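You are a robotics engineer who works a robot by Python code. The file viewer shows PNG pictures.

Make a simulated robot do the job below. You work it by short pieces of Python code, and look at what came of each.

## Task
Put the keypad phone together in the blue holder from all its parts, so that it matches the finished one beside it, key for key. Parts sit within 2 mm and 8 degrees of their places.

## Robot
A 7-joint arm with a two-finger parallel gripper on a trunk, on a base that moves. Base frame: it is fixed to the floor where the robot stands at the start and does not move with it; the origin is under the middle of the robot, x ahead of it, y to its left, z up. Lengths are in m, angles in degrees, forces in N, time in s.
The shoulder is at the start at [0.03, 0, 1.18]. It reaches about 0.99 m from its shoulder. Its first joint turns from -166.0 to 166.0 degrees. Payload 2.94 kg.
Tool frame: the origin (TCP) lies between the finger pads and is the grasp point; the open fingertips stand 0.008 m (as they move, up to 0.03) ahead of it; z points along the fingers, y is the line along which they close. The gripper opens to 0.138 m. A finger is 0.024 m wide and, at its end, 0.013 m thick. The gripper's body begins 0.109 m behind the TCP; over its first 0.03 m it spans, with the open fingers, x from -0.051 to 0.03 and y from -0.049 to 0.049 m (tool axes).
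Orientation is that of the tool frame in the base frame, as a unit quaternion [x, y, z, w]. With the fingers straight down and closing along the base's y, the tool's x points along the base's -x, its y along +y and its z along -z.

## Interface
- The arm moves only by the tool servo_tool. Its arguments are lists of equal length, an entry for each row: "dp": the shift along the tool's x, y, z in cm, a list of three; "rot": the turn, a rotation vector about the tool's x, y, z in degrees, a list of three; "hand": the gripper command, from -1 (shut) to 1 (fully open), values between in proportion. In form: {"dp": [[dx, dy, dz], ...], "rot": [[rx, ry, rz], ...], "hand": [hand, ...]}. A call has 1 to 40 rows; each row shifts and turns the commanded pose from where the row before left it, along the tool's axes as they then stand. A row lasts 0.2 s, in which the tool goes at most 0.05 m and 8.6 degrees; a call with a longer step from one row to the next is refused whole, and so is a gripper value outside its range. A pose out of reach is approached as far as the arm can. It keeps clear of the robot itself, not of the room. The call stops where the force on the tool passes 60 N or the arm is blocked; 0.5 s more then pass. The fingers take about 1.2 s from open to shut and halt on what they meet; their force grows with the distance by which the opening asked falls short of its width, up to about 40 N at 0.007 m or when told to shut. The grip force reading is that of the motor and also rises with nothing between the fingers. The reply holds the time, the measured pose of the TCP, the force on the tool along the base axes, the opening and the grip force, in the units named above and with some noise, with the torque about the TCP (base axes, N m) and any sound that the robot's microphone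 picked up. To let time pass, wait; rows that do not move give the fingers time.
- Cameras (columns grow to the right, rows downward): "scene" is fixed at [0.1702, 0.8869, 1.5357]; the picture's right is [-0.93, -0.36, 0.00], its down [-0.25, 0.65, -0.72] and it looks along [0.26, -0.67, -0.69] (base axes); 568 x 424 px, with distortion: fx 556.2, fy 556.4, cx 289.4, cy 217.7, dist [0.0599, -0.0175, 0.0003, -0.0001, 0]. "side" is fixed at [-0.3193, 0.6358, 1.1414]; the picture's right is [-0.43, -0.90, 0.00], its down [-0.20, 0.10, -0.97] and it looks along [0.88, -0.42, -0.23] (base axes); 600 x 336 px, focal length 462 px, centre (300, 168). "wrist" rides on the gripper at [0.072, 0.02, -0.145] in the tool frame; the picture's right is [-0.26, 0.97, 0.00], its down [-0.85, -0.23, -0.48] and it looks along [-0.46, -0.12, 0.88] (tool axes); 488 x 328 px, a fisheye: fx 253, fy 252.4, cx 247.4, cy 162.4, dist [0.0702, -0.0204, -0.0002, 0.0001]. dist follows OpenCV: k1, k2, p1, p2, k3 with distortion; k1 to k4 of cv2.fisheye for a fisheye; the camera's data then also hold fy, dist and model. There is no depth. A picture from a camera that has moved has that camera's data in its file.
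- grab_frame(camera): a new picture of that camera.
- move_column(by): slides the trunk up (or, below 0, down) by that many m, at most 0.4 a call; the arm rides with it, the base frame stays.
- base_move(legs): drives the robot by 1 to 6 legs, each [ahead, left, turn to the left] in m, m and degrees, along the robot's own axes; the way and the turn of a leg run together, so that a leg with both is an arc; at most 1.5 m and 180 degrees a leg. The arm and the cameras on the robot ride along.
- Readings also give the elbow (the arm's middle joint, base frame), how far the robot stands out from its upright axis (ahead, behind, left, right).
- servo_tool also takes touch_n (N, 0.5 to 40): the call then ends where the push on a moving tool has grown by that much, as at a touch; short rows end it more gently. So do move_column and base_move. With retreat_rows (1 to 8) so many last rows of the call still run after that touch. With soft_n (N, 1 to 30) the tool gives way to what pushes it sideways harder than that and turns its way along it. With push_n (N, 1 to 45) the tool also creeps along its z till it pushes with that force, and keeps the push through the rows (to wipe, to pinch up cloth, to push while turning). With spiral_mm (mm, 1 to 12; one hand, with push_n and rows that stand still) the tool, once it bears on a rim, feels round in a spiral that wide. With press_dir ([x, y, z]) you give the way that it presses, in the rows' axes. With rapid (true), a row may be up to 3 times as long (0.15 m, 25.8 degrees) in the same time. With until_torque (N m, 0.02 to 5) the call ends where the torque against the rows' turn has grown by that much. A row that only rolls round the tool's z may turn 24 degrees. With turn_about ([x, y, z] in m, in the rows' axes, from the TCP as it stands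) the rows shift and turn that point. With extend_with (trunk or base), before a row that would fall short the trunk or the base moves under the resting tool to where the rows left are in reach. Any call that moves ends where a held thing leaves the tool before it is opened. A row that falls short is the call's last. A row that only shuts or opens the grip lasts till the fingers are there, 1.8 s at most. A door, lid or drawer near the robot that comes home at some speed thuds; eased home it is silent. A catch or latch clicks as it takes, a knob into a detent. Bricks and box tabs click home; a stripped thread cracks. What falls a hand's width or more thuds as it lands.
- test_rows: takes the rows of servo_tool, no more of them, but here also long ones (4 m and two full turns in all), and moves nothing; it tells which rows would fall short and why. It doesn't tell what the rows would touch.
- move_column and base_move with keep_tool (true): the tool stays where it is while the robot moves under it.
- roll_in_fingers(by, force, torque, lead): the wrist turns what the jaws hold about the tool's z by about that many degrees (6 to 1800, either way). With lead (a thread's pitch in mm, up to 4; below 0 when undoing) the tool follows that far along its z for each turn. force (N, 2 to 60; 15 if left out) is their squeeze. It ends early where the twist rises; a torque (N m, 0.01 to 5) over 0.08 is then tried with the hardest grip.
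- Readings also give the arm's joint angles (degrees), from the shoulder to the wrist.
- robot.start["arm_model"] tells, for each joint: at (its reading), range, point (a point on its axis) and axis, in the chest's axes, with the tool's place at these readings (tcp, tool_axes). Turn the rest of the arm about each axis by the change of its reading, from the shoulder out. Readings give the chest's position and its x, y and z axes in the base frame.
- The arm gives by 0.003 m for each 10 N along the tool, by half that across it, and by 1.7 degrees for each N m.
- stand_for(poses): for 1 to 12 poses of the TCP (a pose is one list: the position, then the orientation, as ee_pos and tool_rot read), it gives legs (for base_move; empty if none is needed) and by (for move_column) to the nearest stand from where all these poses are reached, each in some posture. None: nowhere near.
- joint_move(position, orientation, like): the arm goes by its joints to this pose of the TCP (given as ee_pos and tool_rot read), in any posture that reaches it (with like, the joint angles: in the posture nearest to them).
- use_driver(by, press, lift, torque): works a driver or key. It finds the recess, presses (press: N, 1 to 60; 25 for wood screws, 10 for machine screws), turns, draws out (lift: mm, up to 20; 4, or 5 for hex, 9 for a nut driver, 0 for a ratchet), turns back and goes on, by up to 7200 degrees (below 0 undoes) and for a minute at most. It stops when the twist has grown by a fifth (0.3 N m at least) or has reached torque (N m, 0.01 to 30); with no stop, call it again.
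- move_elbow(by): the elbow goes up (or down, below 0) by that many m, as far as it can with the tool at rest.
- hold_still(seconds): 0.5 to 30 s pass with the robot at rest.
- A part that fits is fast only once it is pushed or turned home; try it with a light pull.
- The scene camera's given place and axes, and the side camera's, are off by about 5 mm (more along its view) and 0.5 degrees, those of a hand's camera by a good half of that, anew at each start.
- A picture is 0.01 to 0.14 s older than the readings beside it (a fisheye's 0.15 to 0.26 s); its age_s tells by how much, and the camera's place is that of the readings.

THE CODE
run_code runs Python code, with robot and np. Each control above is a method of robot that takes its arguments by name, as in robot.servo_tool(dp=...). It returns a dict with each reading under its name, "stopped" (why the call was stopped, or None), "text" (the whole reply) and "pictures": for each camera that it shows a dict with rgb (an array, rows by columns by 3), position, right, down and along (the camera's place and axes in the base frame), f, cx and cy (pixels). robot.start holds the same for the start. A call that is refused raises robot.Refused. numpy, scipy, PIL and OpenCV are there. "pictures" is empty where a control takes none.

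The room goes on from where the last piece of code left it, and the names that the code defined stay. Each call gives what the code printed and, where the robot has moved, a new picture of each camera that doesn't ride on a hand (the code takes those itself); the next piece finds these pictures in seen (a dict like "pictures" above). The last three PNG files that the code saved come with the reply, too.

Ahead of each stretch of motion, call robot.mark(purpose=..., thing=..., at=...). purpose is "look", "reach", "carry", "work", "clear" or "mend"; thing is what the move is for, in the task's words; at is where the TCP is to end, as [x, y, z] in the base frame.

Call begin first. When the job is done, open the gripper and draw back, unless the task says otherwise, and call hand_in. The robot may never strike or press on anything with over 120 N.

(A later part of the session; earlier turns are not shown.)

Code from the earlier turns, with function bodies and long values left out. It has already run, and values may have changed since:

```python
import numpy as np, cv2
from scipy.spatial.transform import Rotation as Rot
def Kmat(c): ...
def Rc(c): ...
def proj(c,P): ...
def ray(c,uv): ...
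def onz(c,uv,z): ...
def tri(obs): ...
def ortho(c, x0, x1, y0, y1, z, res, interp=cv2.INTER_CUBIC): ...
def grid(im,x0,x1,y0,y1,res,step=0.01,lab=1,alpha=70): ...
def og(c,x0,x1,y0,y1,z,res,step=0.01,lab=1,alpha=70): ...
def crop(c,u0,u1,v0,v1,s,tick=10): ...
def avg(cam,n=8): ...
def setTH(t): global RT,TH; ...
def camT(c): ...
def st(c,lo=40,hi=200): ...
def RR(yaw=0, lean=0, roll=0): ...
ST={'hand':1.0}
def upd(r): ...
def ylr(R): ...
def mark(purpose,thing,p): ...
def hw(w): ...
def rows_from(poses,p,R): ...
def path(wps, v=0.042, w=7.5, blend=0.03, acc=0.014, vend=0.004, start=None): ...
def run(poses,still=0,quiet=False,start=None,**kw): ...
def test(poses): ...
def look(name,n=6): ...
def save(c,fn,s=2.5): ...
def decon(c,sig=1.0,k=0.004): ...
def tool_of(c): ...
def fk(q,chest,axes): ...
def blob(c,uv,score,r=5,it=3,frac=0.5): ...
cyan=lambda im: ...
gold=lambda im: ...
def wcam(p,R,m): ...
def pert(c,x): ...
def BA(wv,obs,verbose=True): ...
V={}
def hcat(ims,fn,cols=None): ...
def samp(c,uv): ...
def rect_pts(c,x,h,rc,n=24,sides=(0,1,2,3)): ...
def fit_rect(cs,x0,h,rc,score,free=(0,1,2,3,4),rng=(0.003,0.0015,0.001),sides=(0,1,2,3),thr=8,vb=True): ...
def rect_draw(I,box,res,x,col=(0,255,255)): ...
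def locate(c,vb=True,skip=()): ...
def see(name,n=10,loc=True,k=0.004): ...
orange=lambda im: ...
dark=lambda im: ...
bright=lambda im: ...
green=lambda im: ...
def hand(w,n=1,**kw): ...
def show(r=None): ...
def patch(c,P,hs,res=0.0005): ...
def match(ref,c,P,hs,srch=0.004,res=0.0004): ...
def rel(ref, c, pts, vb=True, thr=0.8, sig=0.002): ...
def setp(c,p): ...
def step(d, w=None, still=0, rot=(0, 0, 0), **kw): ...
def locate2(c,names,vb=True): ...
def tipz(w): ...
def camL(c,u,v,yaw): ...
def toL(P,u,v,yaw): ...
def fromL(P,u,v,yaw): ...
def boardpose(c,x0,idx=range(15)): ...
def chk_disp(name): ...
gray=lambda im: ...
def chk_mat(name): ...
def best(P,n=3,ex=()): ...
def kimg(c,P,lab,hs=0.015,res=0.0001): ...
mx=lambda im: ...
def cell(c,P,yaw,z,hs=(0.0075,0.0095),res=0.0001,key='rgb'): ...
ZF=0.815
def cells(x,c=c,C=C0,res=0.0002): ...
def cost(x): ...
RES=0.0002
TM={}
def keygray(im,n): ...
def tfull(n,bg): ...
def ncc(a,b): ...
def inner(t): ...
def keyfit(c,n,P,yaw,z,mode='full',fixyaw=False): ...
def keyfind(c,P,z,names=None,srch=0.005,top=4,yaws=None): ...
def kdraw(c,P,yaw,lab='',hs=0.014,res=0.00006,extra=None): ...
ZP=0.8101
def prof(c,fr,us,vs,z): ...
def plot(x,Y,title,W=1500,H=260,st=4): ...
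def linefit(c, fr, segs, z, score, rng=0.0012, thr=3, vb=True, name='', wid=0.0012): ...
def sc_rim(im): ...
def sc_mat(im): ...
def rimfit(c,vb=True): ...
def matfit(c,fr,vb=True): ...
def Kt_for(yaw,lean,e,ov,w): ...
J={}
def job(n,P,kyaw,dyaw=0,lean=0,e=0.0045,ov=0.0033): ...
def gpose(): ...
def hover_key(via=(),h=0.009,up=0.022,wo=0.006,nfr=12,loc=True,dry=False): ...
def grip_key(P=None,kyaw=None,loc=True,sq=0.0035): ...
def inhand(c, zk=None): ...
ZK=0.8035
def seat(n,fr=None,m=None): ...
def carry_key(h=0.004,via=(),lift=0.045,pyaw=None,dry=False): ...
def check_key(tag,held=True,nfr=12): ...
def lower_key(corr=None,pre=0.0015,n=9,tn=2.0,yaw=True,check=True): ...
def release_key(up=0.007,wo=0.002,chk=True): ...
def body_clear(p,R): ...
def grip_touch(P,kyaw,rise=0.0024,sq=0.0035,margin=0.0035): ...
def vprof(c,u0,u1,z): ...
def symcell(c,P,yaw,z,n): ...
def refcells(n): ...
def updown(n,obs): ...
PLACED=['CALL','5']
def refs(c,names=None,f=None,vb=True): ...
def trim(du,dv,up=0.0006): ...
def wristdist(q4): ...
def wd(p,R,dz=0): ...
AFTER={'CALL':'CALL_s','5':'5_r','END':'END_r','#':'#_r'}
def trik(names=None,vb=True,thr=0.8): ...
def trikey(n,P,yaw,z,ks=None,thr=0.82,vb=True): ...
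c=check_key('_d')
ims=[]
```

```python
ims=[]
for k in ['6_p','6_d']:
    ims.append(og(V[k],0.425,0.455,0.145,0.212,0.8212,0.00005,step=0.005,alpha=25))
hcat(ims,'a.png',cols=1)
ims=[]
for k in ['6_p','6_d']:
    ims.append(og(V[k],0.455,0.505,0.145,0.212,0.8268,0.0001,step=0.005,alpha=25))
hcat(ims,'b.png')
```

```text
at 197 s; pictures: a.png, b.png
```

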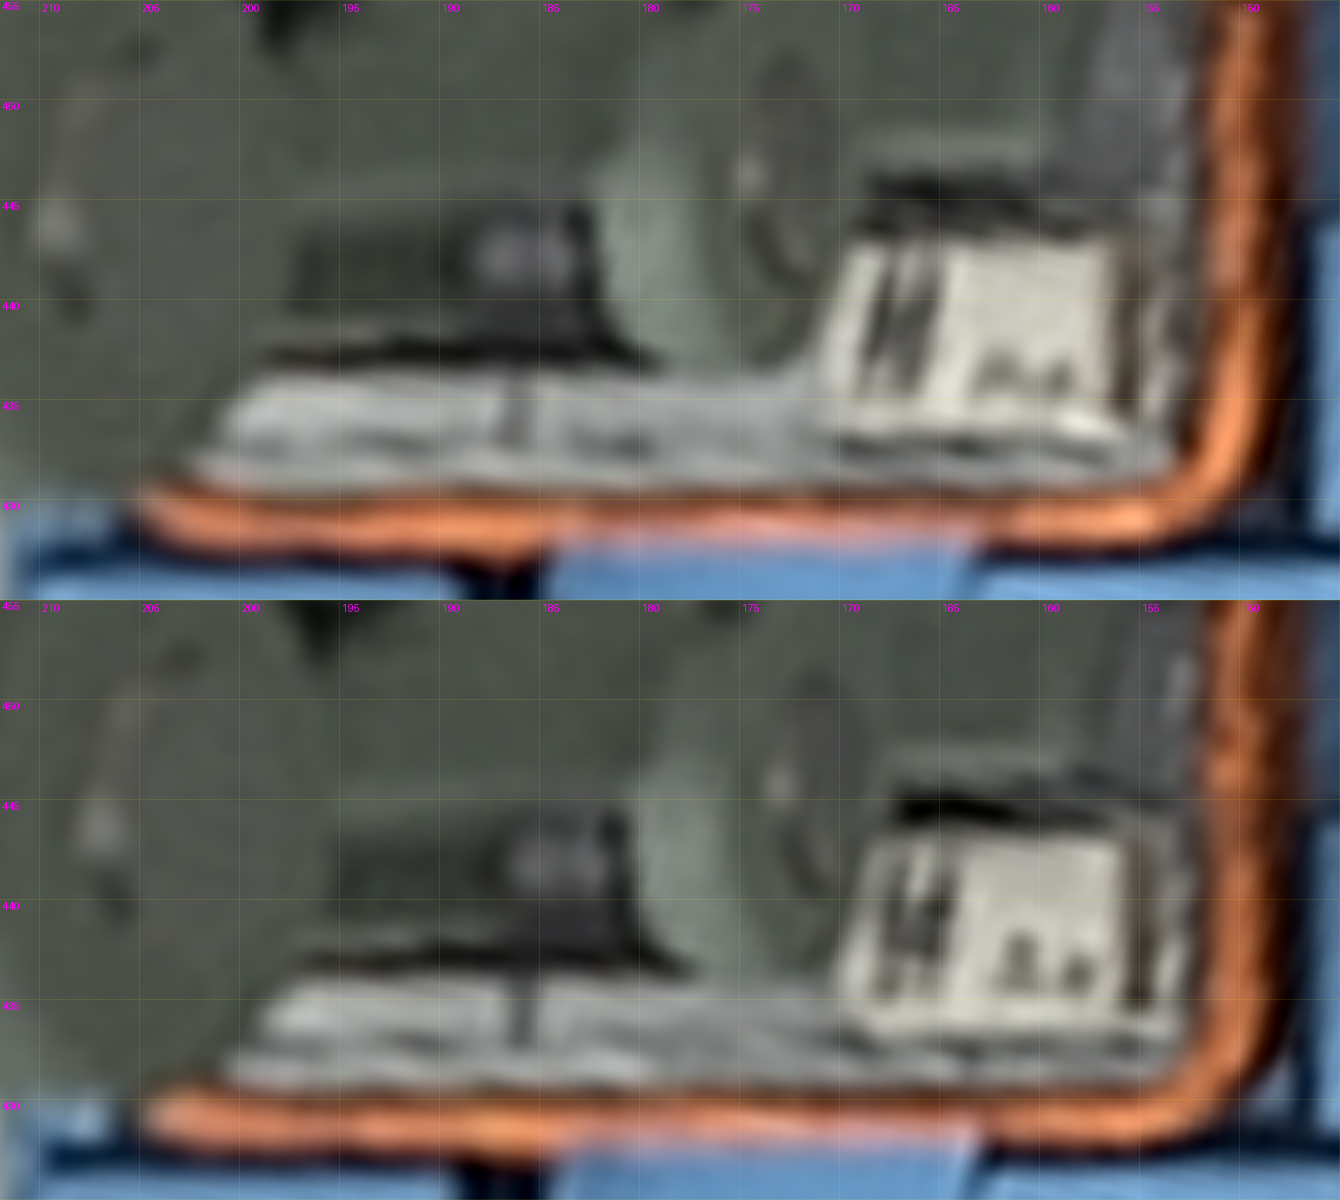

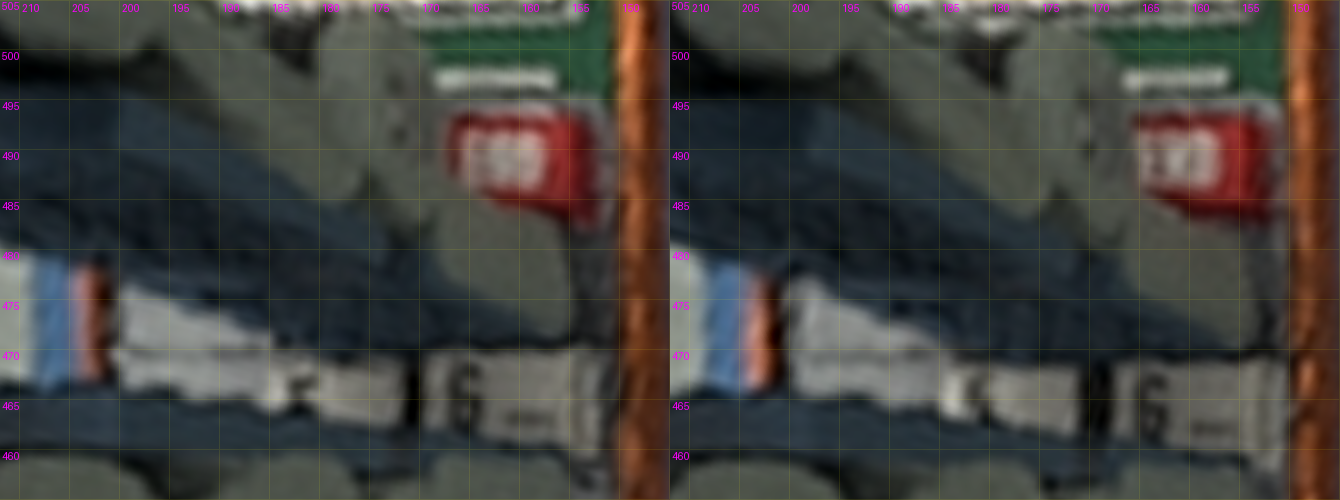

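```python
def wiggle(r0=0.0003,r1=0.0008,turns=2,pre=0.0006,ya=0.8,ctr=(0,0),npt=6,sink=0.0004,a0=0,still=3):
    p=ST['p'].copy(); R=ST['R']; n=int(turns*npt); ps=[]
    for k in range(n):
        a=np.radians(a0)+2*np.pi*k/npt; rr=r0+(r1-r0)*k/(n-1)
        ps.append((p+[ctr[0]+rr*np.cos(a),ctr[1]+rr*np.sin(a),-pre-sink*k/(n-1)],Rot.from_euler('z',ya*np.sin(2*np.pi*k/4.6),degrees=True).as_matrix()@R,ST['hand']))
    ps.append((p+[ctr[0],ctr[1],-pre-sink],R,ST['hand']))
    return run(ps,still=still)
mark('work','key 6',ST['p']-[0,0,0.001])
wiggle(ctr=(0.0001,0.0002))
c=check_key('_w'); o=refs(c)
```

```text
t 200.0 ee [462.7 168.1 853.7] ylr [ 9.012e+01  4.800e-01 -9.000e-02] F [-0.5 -0.1  3.2] T [ 0.03 -0.02  0.02] w 9.7 gf 26.8 []
code12:19: RuntimeWarning: invalid value encountered in divide
  uv=np.array([(w*xx).sum(),(w*yy).sum()])/w.sum()
locate n 6 tool [463.84 166.09 852.8 ] -ee [ 1.1  -2.04 -0.9 ] ylr [90.05  0.42 -0.24] medres 0.09
rim [493.88 178.31   0.63] n [(9, 0.15), (16, 0.14)]
mat [ 4.6394e+02  1.7758e+02 -1.0000e-02] n [(3, 0.08), (0, None)]
   mat in rim [-29.94  -0.4 ] -0.63
in hand [ 5.44 -0.16 26.36] planned [ 5.49 -0.14 26.36] full-fit d [-0.03 -0.22] dyaw -0.3 ncc 0.65 0.83
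   key - seat (by mat) [0.18 0.27 0.7 ] (by rim) [-0.05  0.27  0.7 ] yaw 0.06
   refs {'END': ((0.02, 0.59), 0.82), '#': ((-0.22, 0.81), 0.81)}
at 200 s; pictures: scene, side, b.png
```

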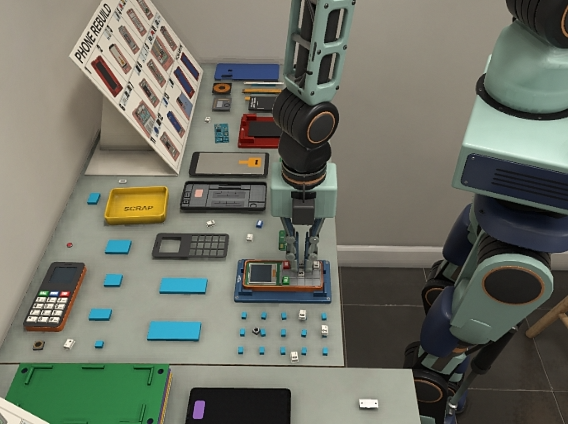

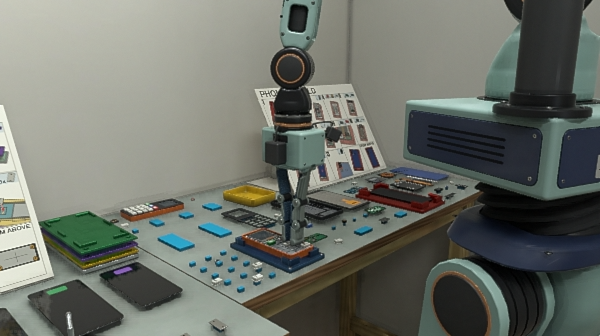

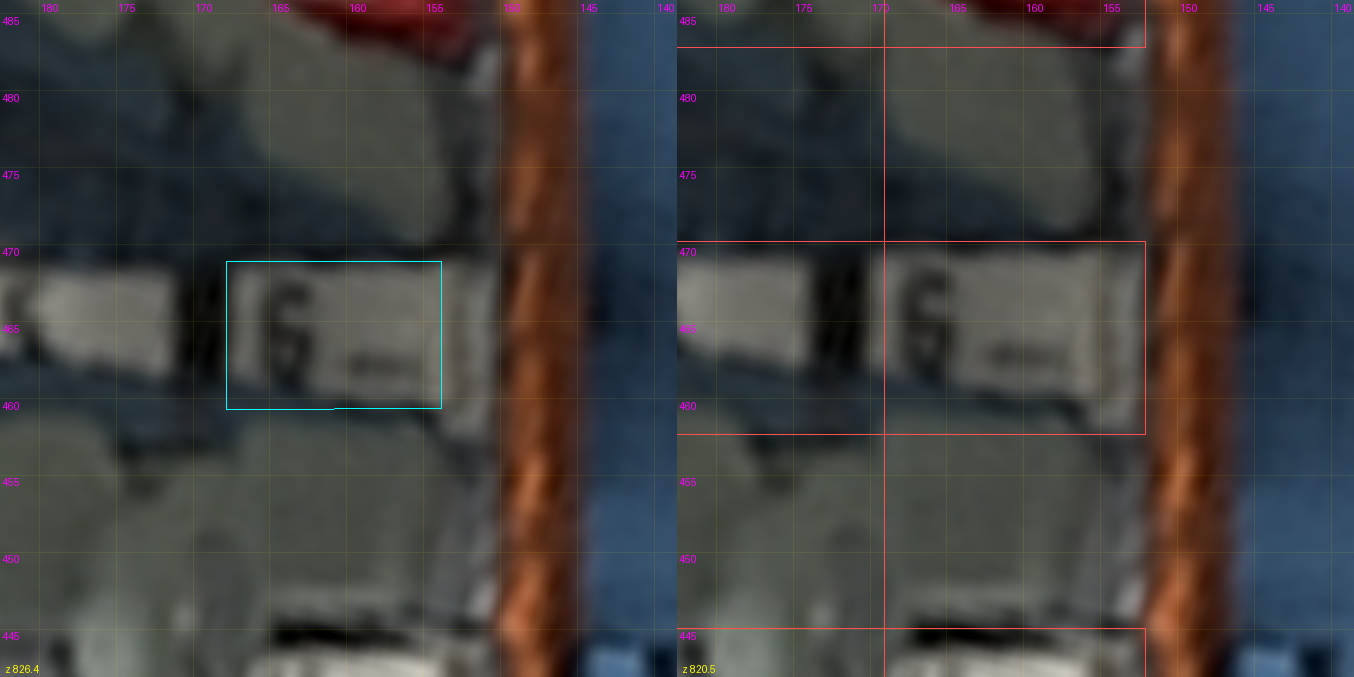

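```python
c=release_key(up=0.012,wo=0.0012); o=refs(c,names=['6','#','5','END','CALL']); print({k:(v[2].round(2)) for k,v in o.items()})
og(c,0.425,0.505,0.145,0.212,0.8268,0.00008,step=0.005,alpha=25).save('a.png')
```

```text
t 200.9 ee [462.1 168.5 853.5] ylr [ 9.012e+01  4.800e-01 -9.000e-02] F [-0.1  0.1  0.8] T [-0.01  0.   -0.03] w 10.6 gf 0.1 []
t 202.0 ee [462.  169.8 865.1] ylr [ 9.012e+01  4.800e-01 -9.000e-02] F [-0.1 -0.3 -0. ] T [-0.03 -0.01 -0.04] w 10.6 gf 0.1 []
locate n 6 tool [463.51 166.94 864.81] -ee [ 1.54 -2.86 -0.29] ylr [90.09  0.36 -0.13] medres 0.05
rim [493.6  178.38   0.58] n [(10, 0.28), (18, 0.1)]
mat [465.39 177.7    0.58] n [(1, 0.0), (0, None)]
   mat in rim [-28.21  -0.4 ] 0.0
   ncc 0.74 0.92
   key - seat (by mat) [-1.42  0.62  0.  ] (by rim) [0.27 0.63 0.  ] yaw -0.69
   refs {'6': ((0.27, 0.63), 0.92), '#': ((0.24, 0.82), 0.94), 'END': ((0.51, 0.68), 0.94)}
{'6': array([0.11, 0.35]), '#': array([-0.03,  0.35]), '5': array([0.11, 0.45]), 'END': array([0.25, 0.36]), 'CALL': array([0.28, 0.58])}
at 202 s; pictures: scene, side, b.png, a.png
```

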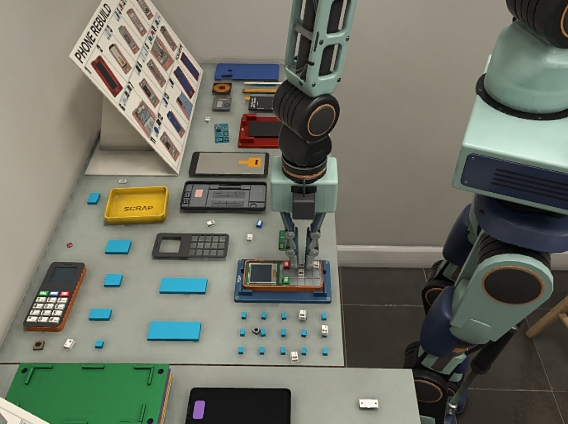

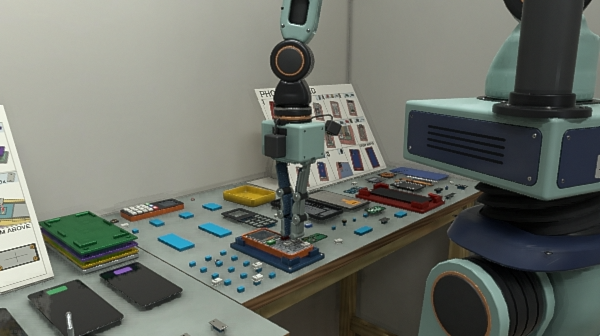

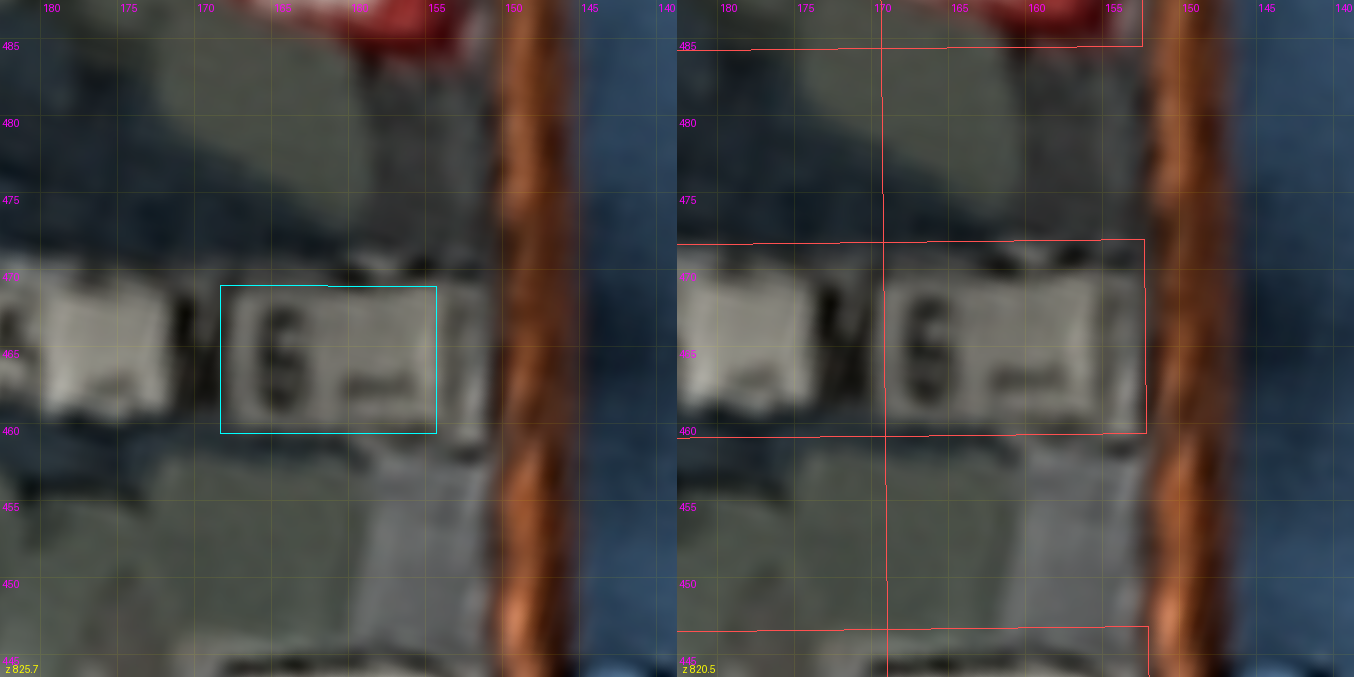

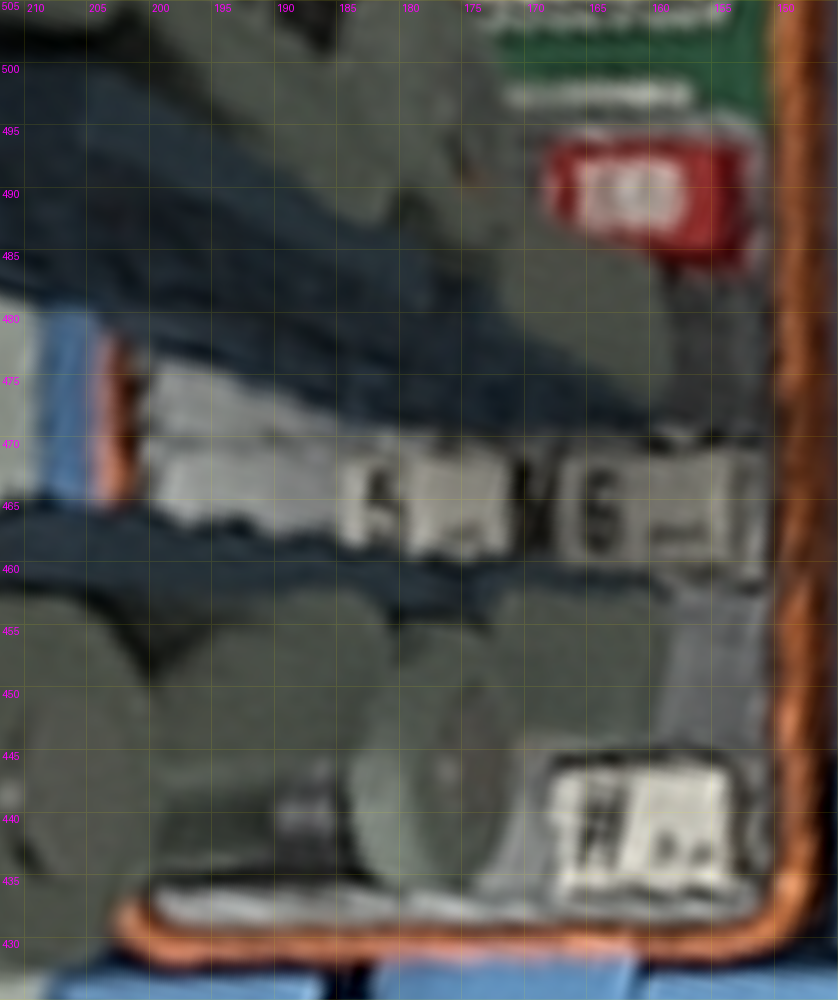

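```python
PLACED.append('6'); AFTER['6']='6_r'; AFTER['#']='6_r'
for k in ['di4','di5']: 
    c_=V[k]; print(k,(c_['tp']*1000).round(1),c_['w'],'tip',(c_['tp']+c_['tR']@[0,0,tipz(c_['w'])])[2])
obs=[]
for k in ['6_p','6_d','6_w','6_r','5_p','5_d','5_r']:
    r_=keyfind(V[k],np.array([0.5437,0.043]),ZK,names=['MENU'],top=2)
    print(k,[(round(a[0],2),(np.array(a[2])*1000).round(1),round(a[3],1)) for a in r_])
hcat([kimg(V[k],np.array([0.5437,0.043,0.804]),k,0.011,0.00007) for k in ['6_p','6_d','6_w','6_r','5_p','5_d','5_r']],'a.png',cols=4)
```

```text
di4 [528.8 179.9 861.5] 0.0475 tip 0.8309624552314177
di5 [529.5 179.2 851.3] 0.0118 tip 0.8214093978813864
    MENU [543.89  41.93 803.5 ] yaw 170.3 ncc 0.783 0.966 inner d [ 0.01 -0.23]
6_p [(np.float64(1.75), array([543.9,  41.9, 803.5]), np.float64(170.3))]
    MENU [544.11  41.71 803.5 ] yaw 168.7 ncc 0.827 0.970 inner d [-0.01 -0.14]
6_d [(np.float64(1.8), array([544.1,  41.7, 803.5]), np.float64(168.7))]
    MENU [543.77  41.89 803.5 ] yaw 168.9 ncc 0.813 0.971 inner d [-0.01 -0.2 ]
6_w [(np.float64(1.78), array([543.8,  41.9, 803.5]), np.float64(168.9))]
    MENU [544.11  41.61 803.5 ] yaw 168.9 ncc 0.820 0.968 inner d [ 0.   -0.17]
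6_r [(np.float64(1.79), array([544.1,  41.6, 803.5]), np.float64(168.9))]
    MENU [548.66  42.58 803.5 ] yaw 61.1 ncc 0.069 0.000 inner d [0. 0.]
5_p [(np.float64(0.07), array([548.7,  42.6, 803.5]), np.float64(61.1))]
    MENU [550.39  43.72 803.5 ] yaw 60.6 ncc 0.069 0.000 inner d [0. 0.]
5_d [(np.float64(0.07), array([550.4,  43.7, 803.5]), np.float64(60.6))]
    MENU [549.23  43.97 803.5 ] yaw -28.7 ncc 0.062 0.000 inner d [0. 0.]
5_r [(np.float64(0.06), array([549.2,  44. , 803.5]), np.float64(-28.7))]
at 202 s; pictures: a.png
```

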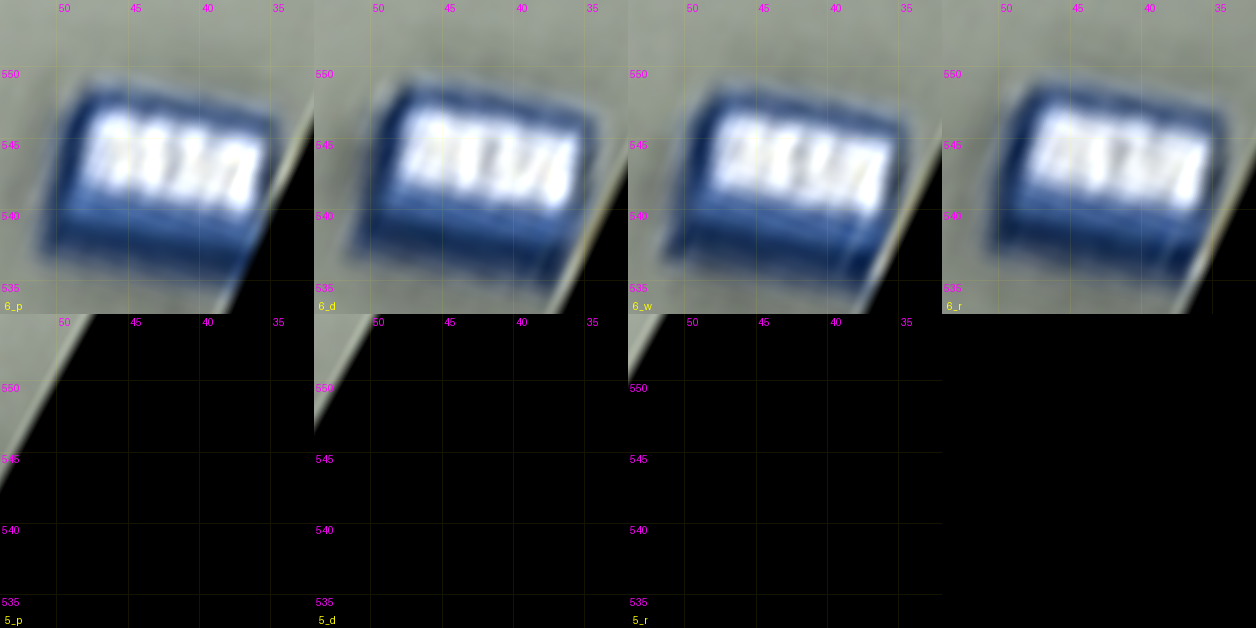

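```python
job('MENU',(0.544,0.042,ZK),169,dyaw=-90,lean=15,e=0.0065,ov=0.0045)
c=hover_key(up=0.008,loc=False,via=[((0.50,0.11,0.872),)])
r_=keyfind(c,J['P'],ZK,names=['MENU'],top=2)
Q,y=np.array(r_[0][2]),r_[0][3]
print([keyfit(c,'MENU',Q,yy,ZK,'inner',True)[2] for yy in (y,y+180)])
hcat([kdraw(c,Q,y)],'b.png'); save(c,'a.png')
updown('MENU',[('MENU_h',Q,y,ZK)])
```

```text
t 204.3 ee [541.4  41.1 840.1] ylr [78.65 14.51  0.16] F [ 0.2 -0.1 -0.5] T [ 0.01  0.03 -0.01] w 15.5 gf 0.1 []
chain [543.5  39.4 839.8]
    MENU [540.68  44.98 803.5 ] yaw -9.8 ncc 0.566 0.875 inner d [0.27 0.56]
[np.float64(0.8751951456069946), np.float64(0.8215361833572388)]
refs among themselves [('ph0', 0.62), ('ba1', 0.47), ('di0', 0.45), ('ma0', 0.55), ('ma1', 0.33), ('5_h', 0.75), ('5_t', 0.77), ('5_g', 0.76)]
observed [('MENU_h', -0.17)]
mean -0.17
at 204 s; pictures: scene, side, b.png, a.png, c.png
```

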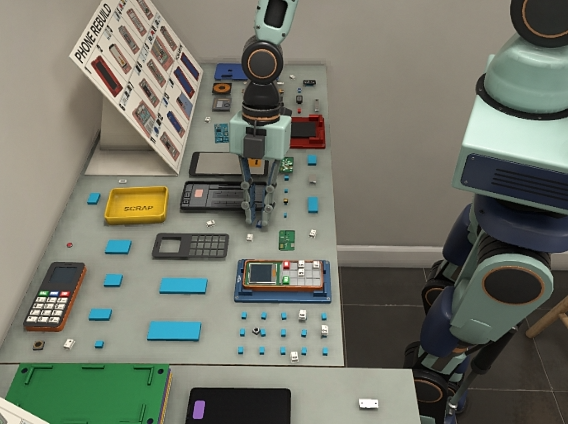

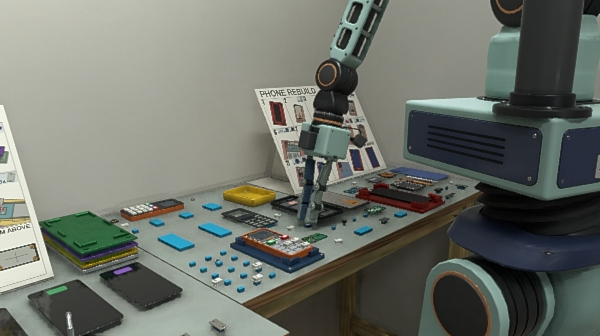

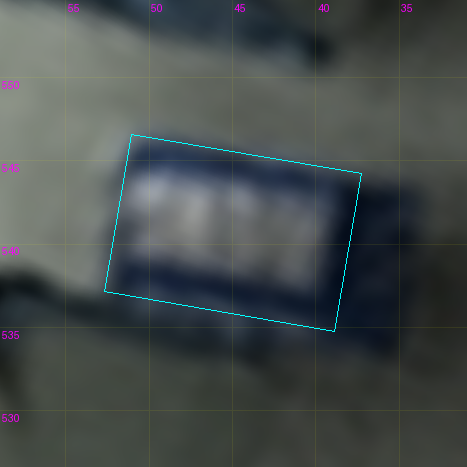

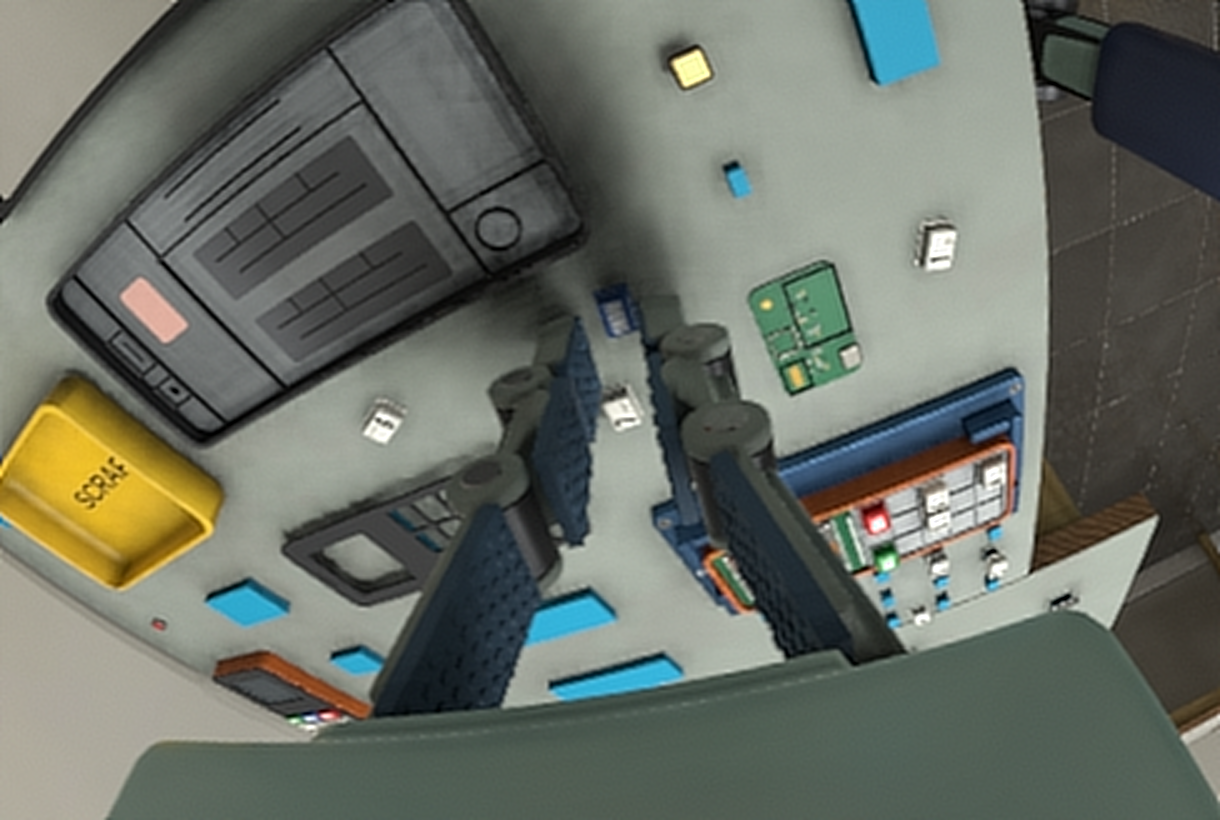

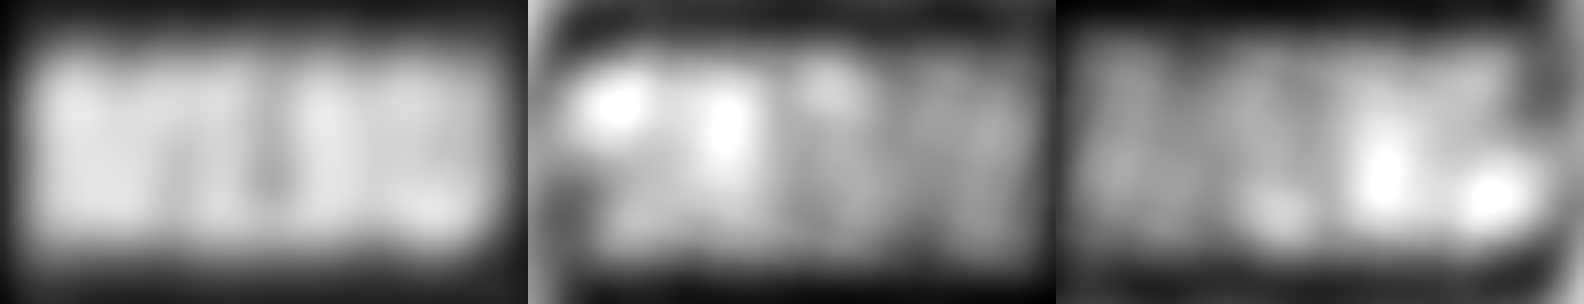

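```python
obs=[]
for k,c_ in V.items():
    if k.startswith('MENU') or 'tp' not in c_: continue
    P=np.array([0.544,0.042,ZK]); d=P-c_['position']; dist=np.linalg.norm(d)
    uv=proj(c_,P[None])[0]
    if dist>0.27 or not(8<uv[0]<480 and 8<uv[1]<300): continue
    best=None
    for du in (-0.002,0,0.002):
        for dv in (-0.002,0,0.002):
            Q_,y_,s_=keyfit(c_,'MENU',P+[du,dv,0],169,ZK,'inner',True)
            if best is None or s_>best[2]: best=(Q_,y_,s_)
    s2=keyfit(c_,'MENU',best[0],-11,ZK,'inner',True)[2]
    if best[2]>0.85: obs.append((k,best[0],169,ZK)); print(k,round(dist*1000),round(best[2],3),round(s2,3))
updown('MENU',obs)
```

```text
sh3 269 0.951 0.943
sh4 266 0.948 0.945
sh5 266 0.938 0.933
sp0 242 0.958 0.956
sp1 227 0.966 0.959
sp2 231 0.95 0.941
sp3 231 0.97 0.963
sp4 228 0.963 0.955
sp5 227 0.954 0.944
sp6 258 0.949 0.942
sp7 253 0.957 0.952
sp8 253 0.954 0.951
sp9 260 0.961 0.953
sp10 252 0.959 0.957
bd0 247 0.969 0.961
bd1 238 0.976 0.961
di2 263 0.956 0.952
di3 261 0.949 0.948
di4 268 0.957 0.946
di5 260 0.956 0.951
6_p 226 0.965 0.946
6_d 224 0.971 0.95
6_w 223 0.972 0.949
6_r 234 0.968 0.944
refs among themselves [('ph0', 0.62), ('ba1', 0.47), ('di0', 0.45), ('ma0', 0.55), ('ma1', 0.33), ('5_h', 0.75), ('5_t', 0.77), ('5_g', 0.76)]
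observed [('sh3', 0.09), ('sh4', 0.06), ('sh5', 0.04), ('sp0', 0.19), ('sp1', 0.4), ('sp2', 0.45), ('sp3', 0.44), ('sp4', 0.38), ('sp5', 0.57), ('sp6', 0.18), ('sp7', 0.11), ('sp8', 0.06), ('sp9', 0.07), ('sp10', -0.01), ('bd0', 0.37), ('bd1', 0.2), ('di2', 0.19), ('di3', 0.12), ('di4', 0.24), ('di5', 0.07), ('6_p', 0.67), ('6_d', 0.68), ('6_w', 0.73), ('6_r', 0.74)]
mean 0.67
at 204 s; pictures: c.png
```

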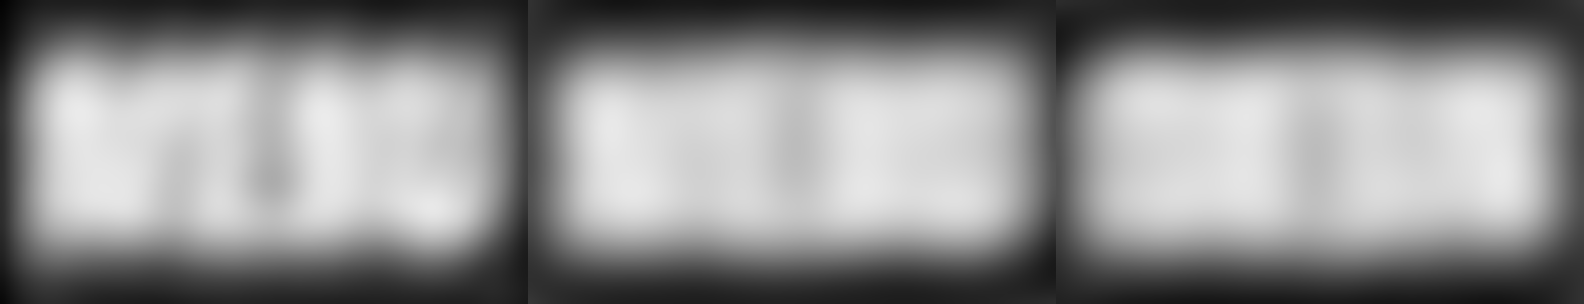

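```python
Q,_,s=keyfit(c,'MENU',Q,170,ZK,'inner',True); print(Q*1000,s)
c=grip_touch(Q,169.7,rise=0.0017)
K,Q,yaw=inhand(c,ZK)
hcat([kdraw(V['MENU_t'],Q,yaw),kdraw(c,Q,yaw)],'a.png')
```

```text
[541.46187154  45.6813398  803.5       ] 0.8210922479629517
t 206.7 ee [541.3  41.5 830.5] ylr [79.77 15.25 -0.13] F [ 0.1 -0.1  1.1] T [ 0.01 -0.01  0.  ] w 15.5 gf 0.2 ['stopped in row 5: the force on the tool changed by as much as was asked; the commanded pose now lies on the ro']
touch: ee z 830.5 model z 829.9
remaining [-0.22 -0.99  1.15] yaw 172.3 ncc 0.64 0.90
t 207.2 ee [541.6  42.7 832.1] ylr [79.78 15.32 -0.22] F [-0.2 -1.  -0.7] T [0.01 0.01 0.  ] w 15.5 gf 0.1 []
t 208.0 ee [541.6  42.7 832.2] ylr [79.78 15.32 -0.22] F [ 0.1  0.3 -0.1] T [ 0.01 -0.01 -0.01] w 9.5 gf 24.6 []
t 208.5 ee [541.7  42.7 832.1] ylr [79.78 15.32 -0.22] F [-0.  -0.2  0.3] T [0.01 0.01 0.03] w 9.5 gf 26.3 []
in hand [ 4.66 -0.5  27.24] planned [ 4.61 -0.   27.25] full-fit d [-0.09 -0.43] dyaw -1.5 ncc 0.45 0.76
at 209 s; pictures: scene, side, a.png
```

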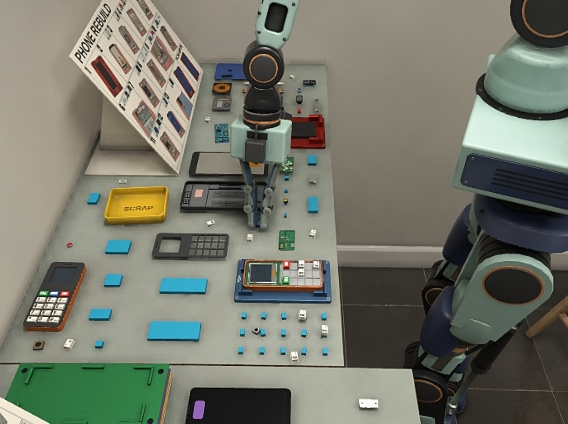

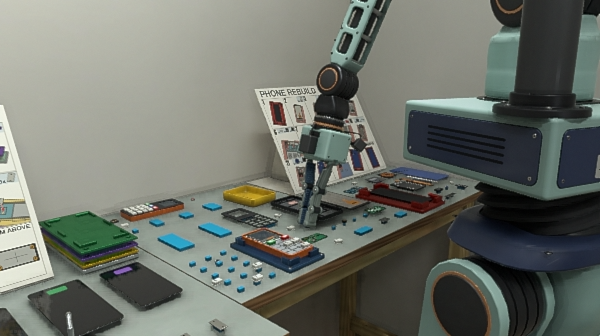

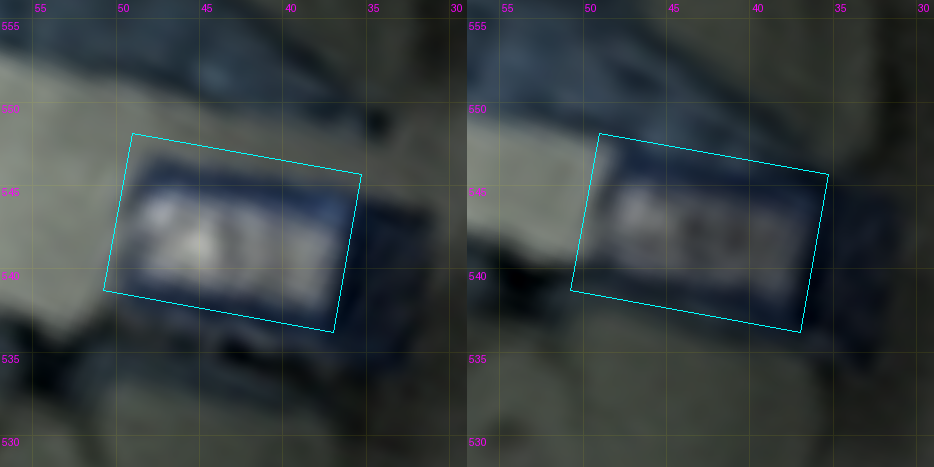

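```python
J['Kt']=K*np.array([1,0,1])
S,y=seat('MENU'); p=ST['p']
c=carry_key(h=0.0075,lift=0.025,via=[((0.52,0.11,0.875),RR(0,15))])
o=refs(c); print({k:(v[2].round(2)) for k,v in o.items()}); save(c,'a.png')
```

```text
t 214.6 ee [489.3 181.5 862.4] ylr [-89.39  14.8   -0.43] F [0.  0.1 0. ] T [ 0.    0.01 -0.05] w 9.5 gf 25.8 []
locate n 3 tool [491.51 182.17 861.  ] -ee [ 2.24  0.64 -1.4 ] ylr [-89.56  14.72  -0.34] medres 0.03
rim [4.9400e+02 1.7951e+02 2.3000e-01] n [(10, 0.3), (19, 0.2)]
mat [4.6410e+02 1.7968e+02 2.4000e-01] n [(0, None), (1, 0.0)]
   mat in rim [-29.9   0.3] 0.01
in hand [ 4.81  0.1  27.2 ] planned [ 4.66 -0.   27.24] full-fit d [-0.12  1.12] dyaw -1.8 ncc 0.62 0.87
   key - seat (by mat) [2.21 0.12 7.77] (by rim) [2.21 0.82 7.77] yaw 0.20
   refs {'CALL': ((-0.04, -0.83), 0.96), '5': ((-0.13, -0.71), 0.95), 'END': ((0.1, -0.62), 0.87), '#': ((-0.24, -0.76), 0.86)}
{'CALL': array([-0.14, -0.58]), '5': array([-0.3 , -0.69]), 'END': array([-0.13, -0.8 ]), '#': array([-0.46, -0.8 ]), '6': array([-0.3 , -0.82])}
at 215 s; pictures: scene, side, b.png, a.png
```

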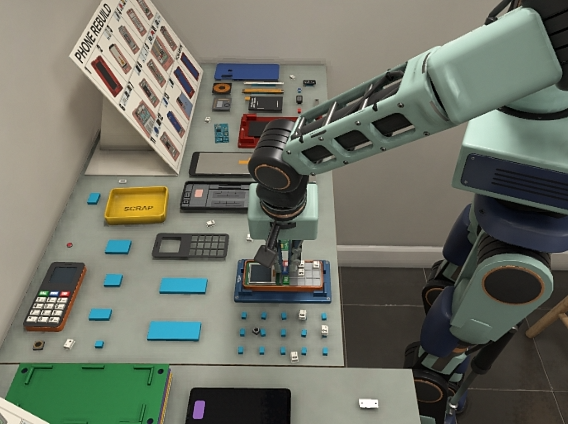

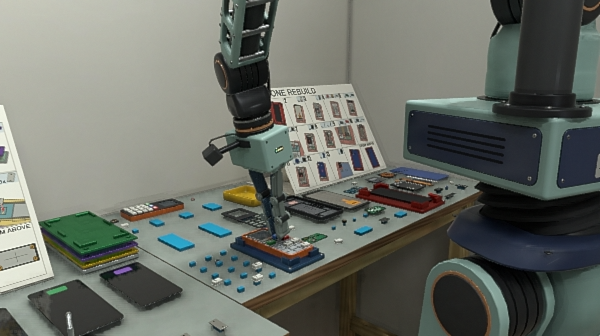

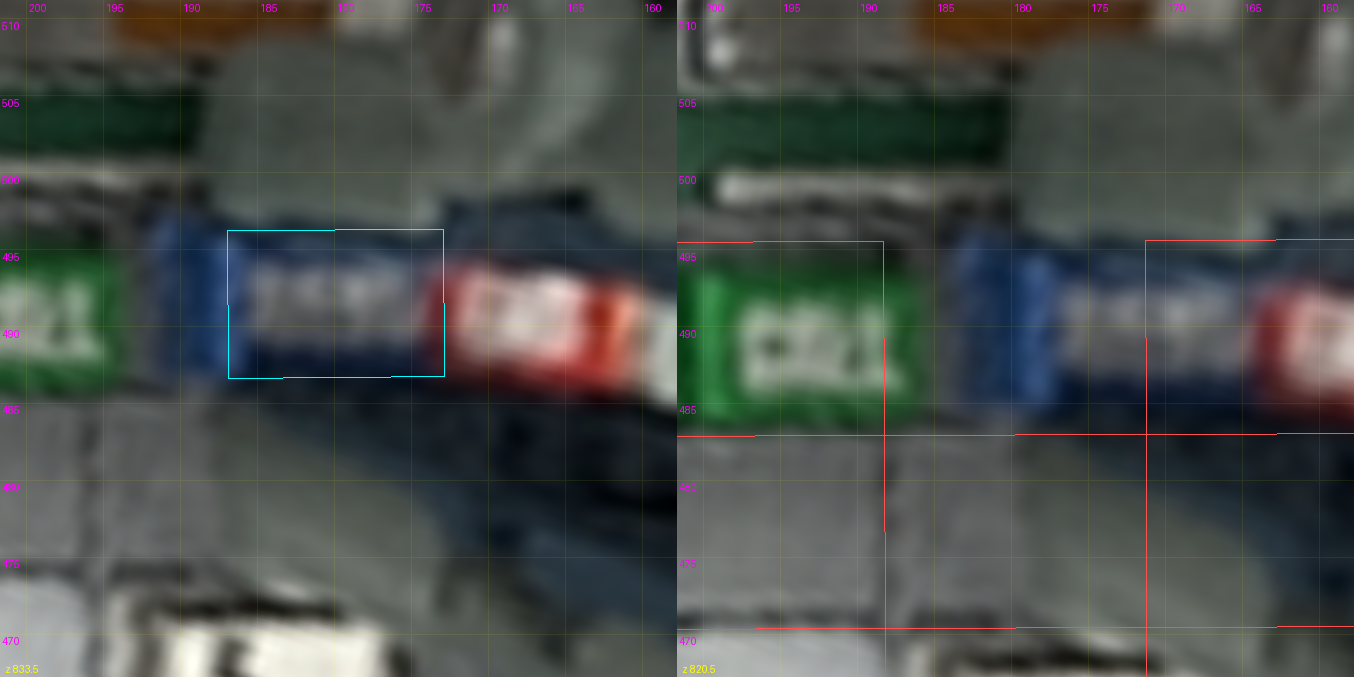

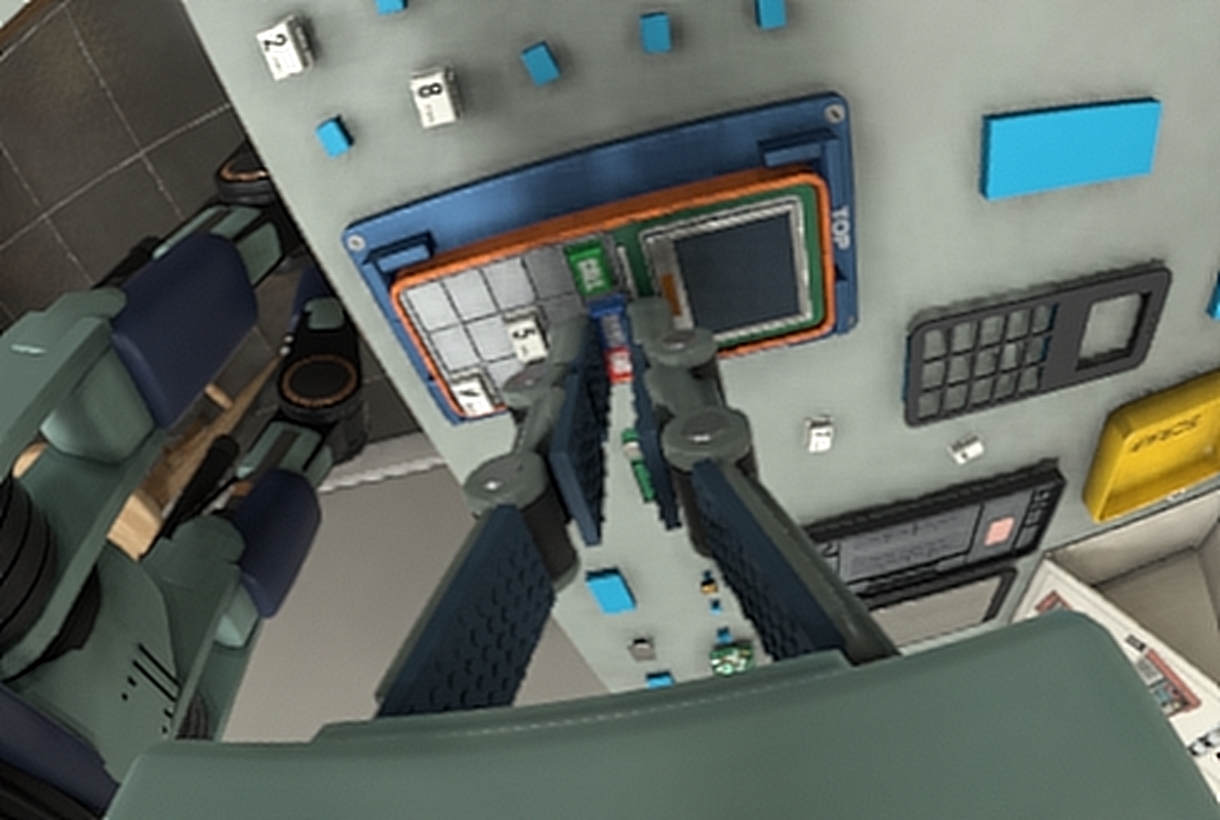

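```python
step([[-0.0012,-0.0005,-0.0015],[-0.0007,-0.0003,-0.0025]],still=3)
c=check_key('_p2'); o=refs(c)
def vprof2(c,P,z,ax,half=0.016,wid=0.003):
    t=np.arange(-half,half,0.0001); s=np.arange(-wid,wid,0.0002)
    Pts=np.zeros((len(s),len(t),3)); Pts[...,ax]=P[ax]+t[None]; Pts[...,1-ax]=P[1-ax]+s[:,None]; Pts[...,2]=z
    return t,samp(c,proj(c,Pts.reshape(-1,3)).reshape(len(s),len(t),2)).mean(0)
f=rimfit(c,False); K,Q,yaw=inhand(c)
hcat([kdraw(c,np.r_[seat('CALL',f)[0][:2],0.8268],f[2],'CALL'),kdraw(c,np.r_[seat('MENU',f)[0][:2],Q[2]+0.0004],f[2],'MENU seat')],'a.png')
```

```text
t 215.7 ee [487.7 180.1 857.5] ylr [-89.39  14.8   -0.43] F [ 0.   0.  -0.1] T [ 0.    0.01 -0.01] w 9.5 gf 26.5 []
locate n 2 tool [489.34 180.55 856.86] -ee [ 1.67  0.45 -0.64] ylr [-89.48  14.77  -0.28] medres 0.03
rim [4.9444e+02 1.7956e+02 3.0000e-01] n [(10, 0.15), (19, 0.14)]
mat [4.6464e+02 1.7975e+02 3.1000e-01] n [(0, None), (1, 0.0)]
   mat in rim [-29.8    0.35] 0.01
in hand [ 4.83  0.12 27.2 ] planned [ 4.66 -0.   27.24] full-fit d [-0.19  0.2 ] dyaw -1.2 ncc 0.68 0.89
   key - seat (by mat) [-0.45 -1.6   3.63] (by rim) [-0.36 -0.85  3.63] yaw 0.21
   refs {'CALL': ((-0.34, -0.88), 0.96), '5': ((-0.63, -0.75), 0.89), 'END': ((-1.06, -0.49), 0.71), '#': ((-0.59, -0.81), 0.86)}
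in hand [ 4.83  0.12 27.2 ] planned [ 4.66 -0.   27.24] full-fit d [-0.19  0.2 ] dyaw -1.2 ncc 0.68 0.89
at 216 s; pictures: scene, side, b.png, a.png
```

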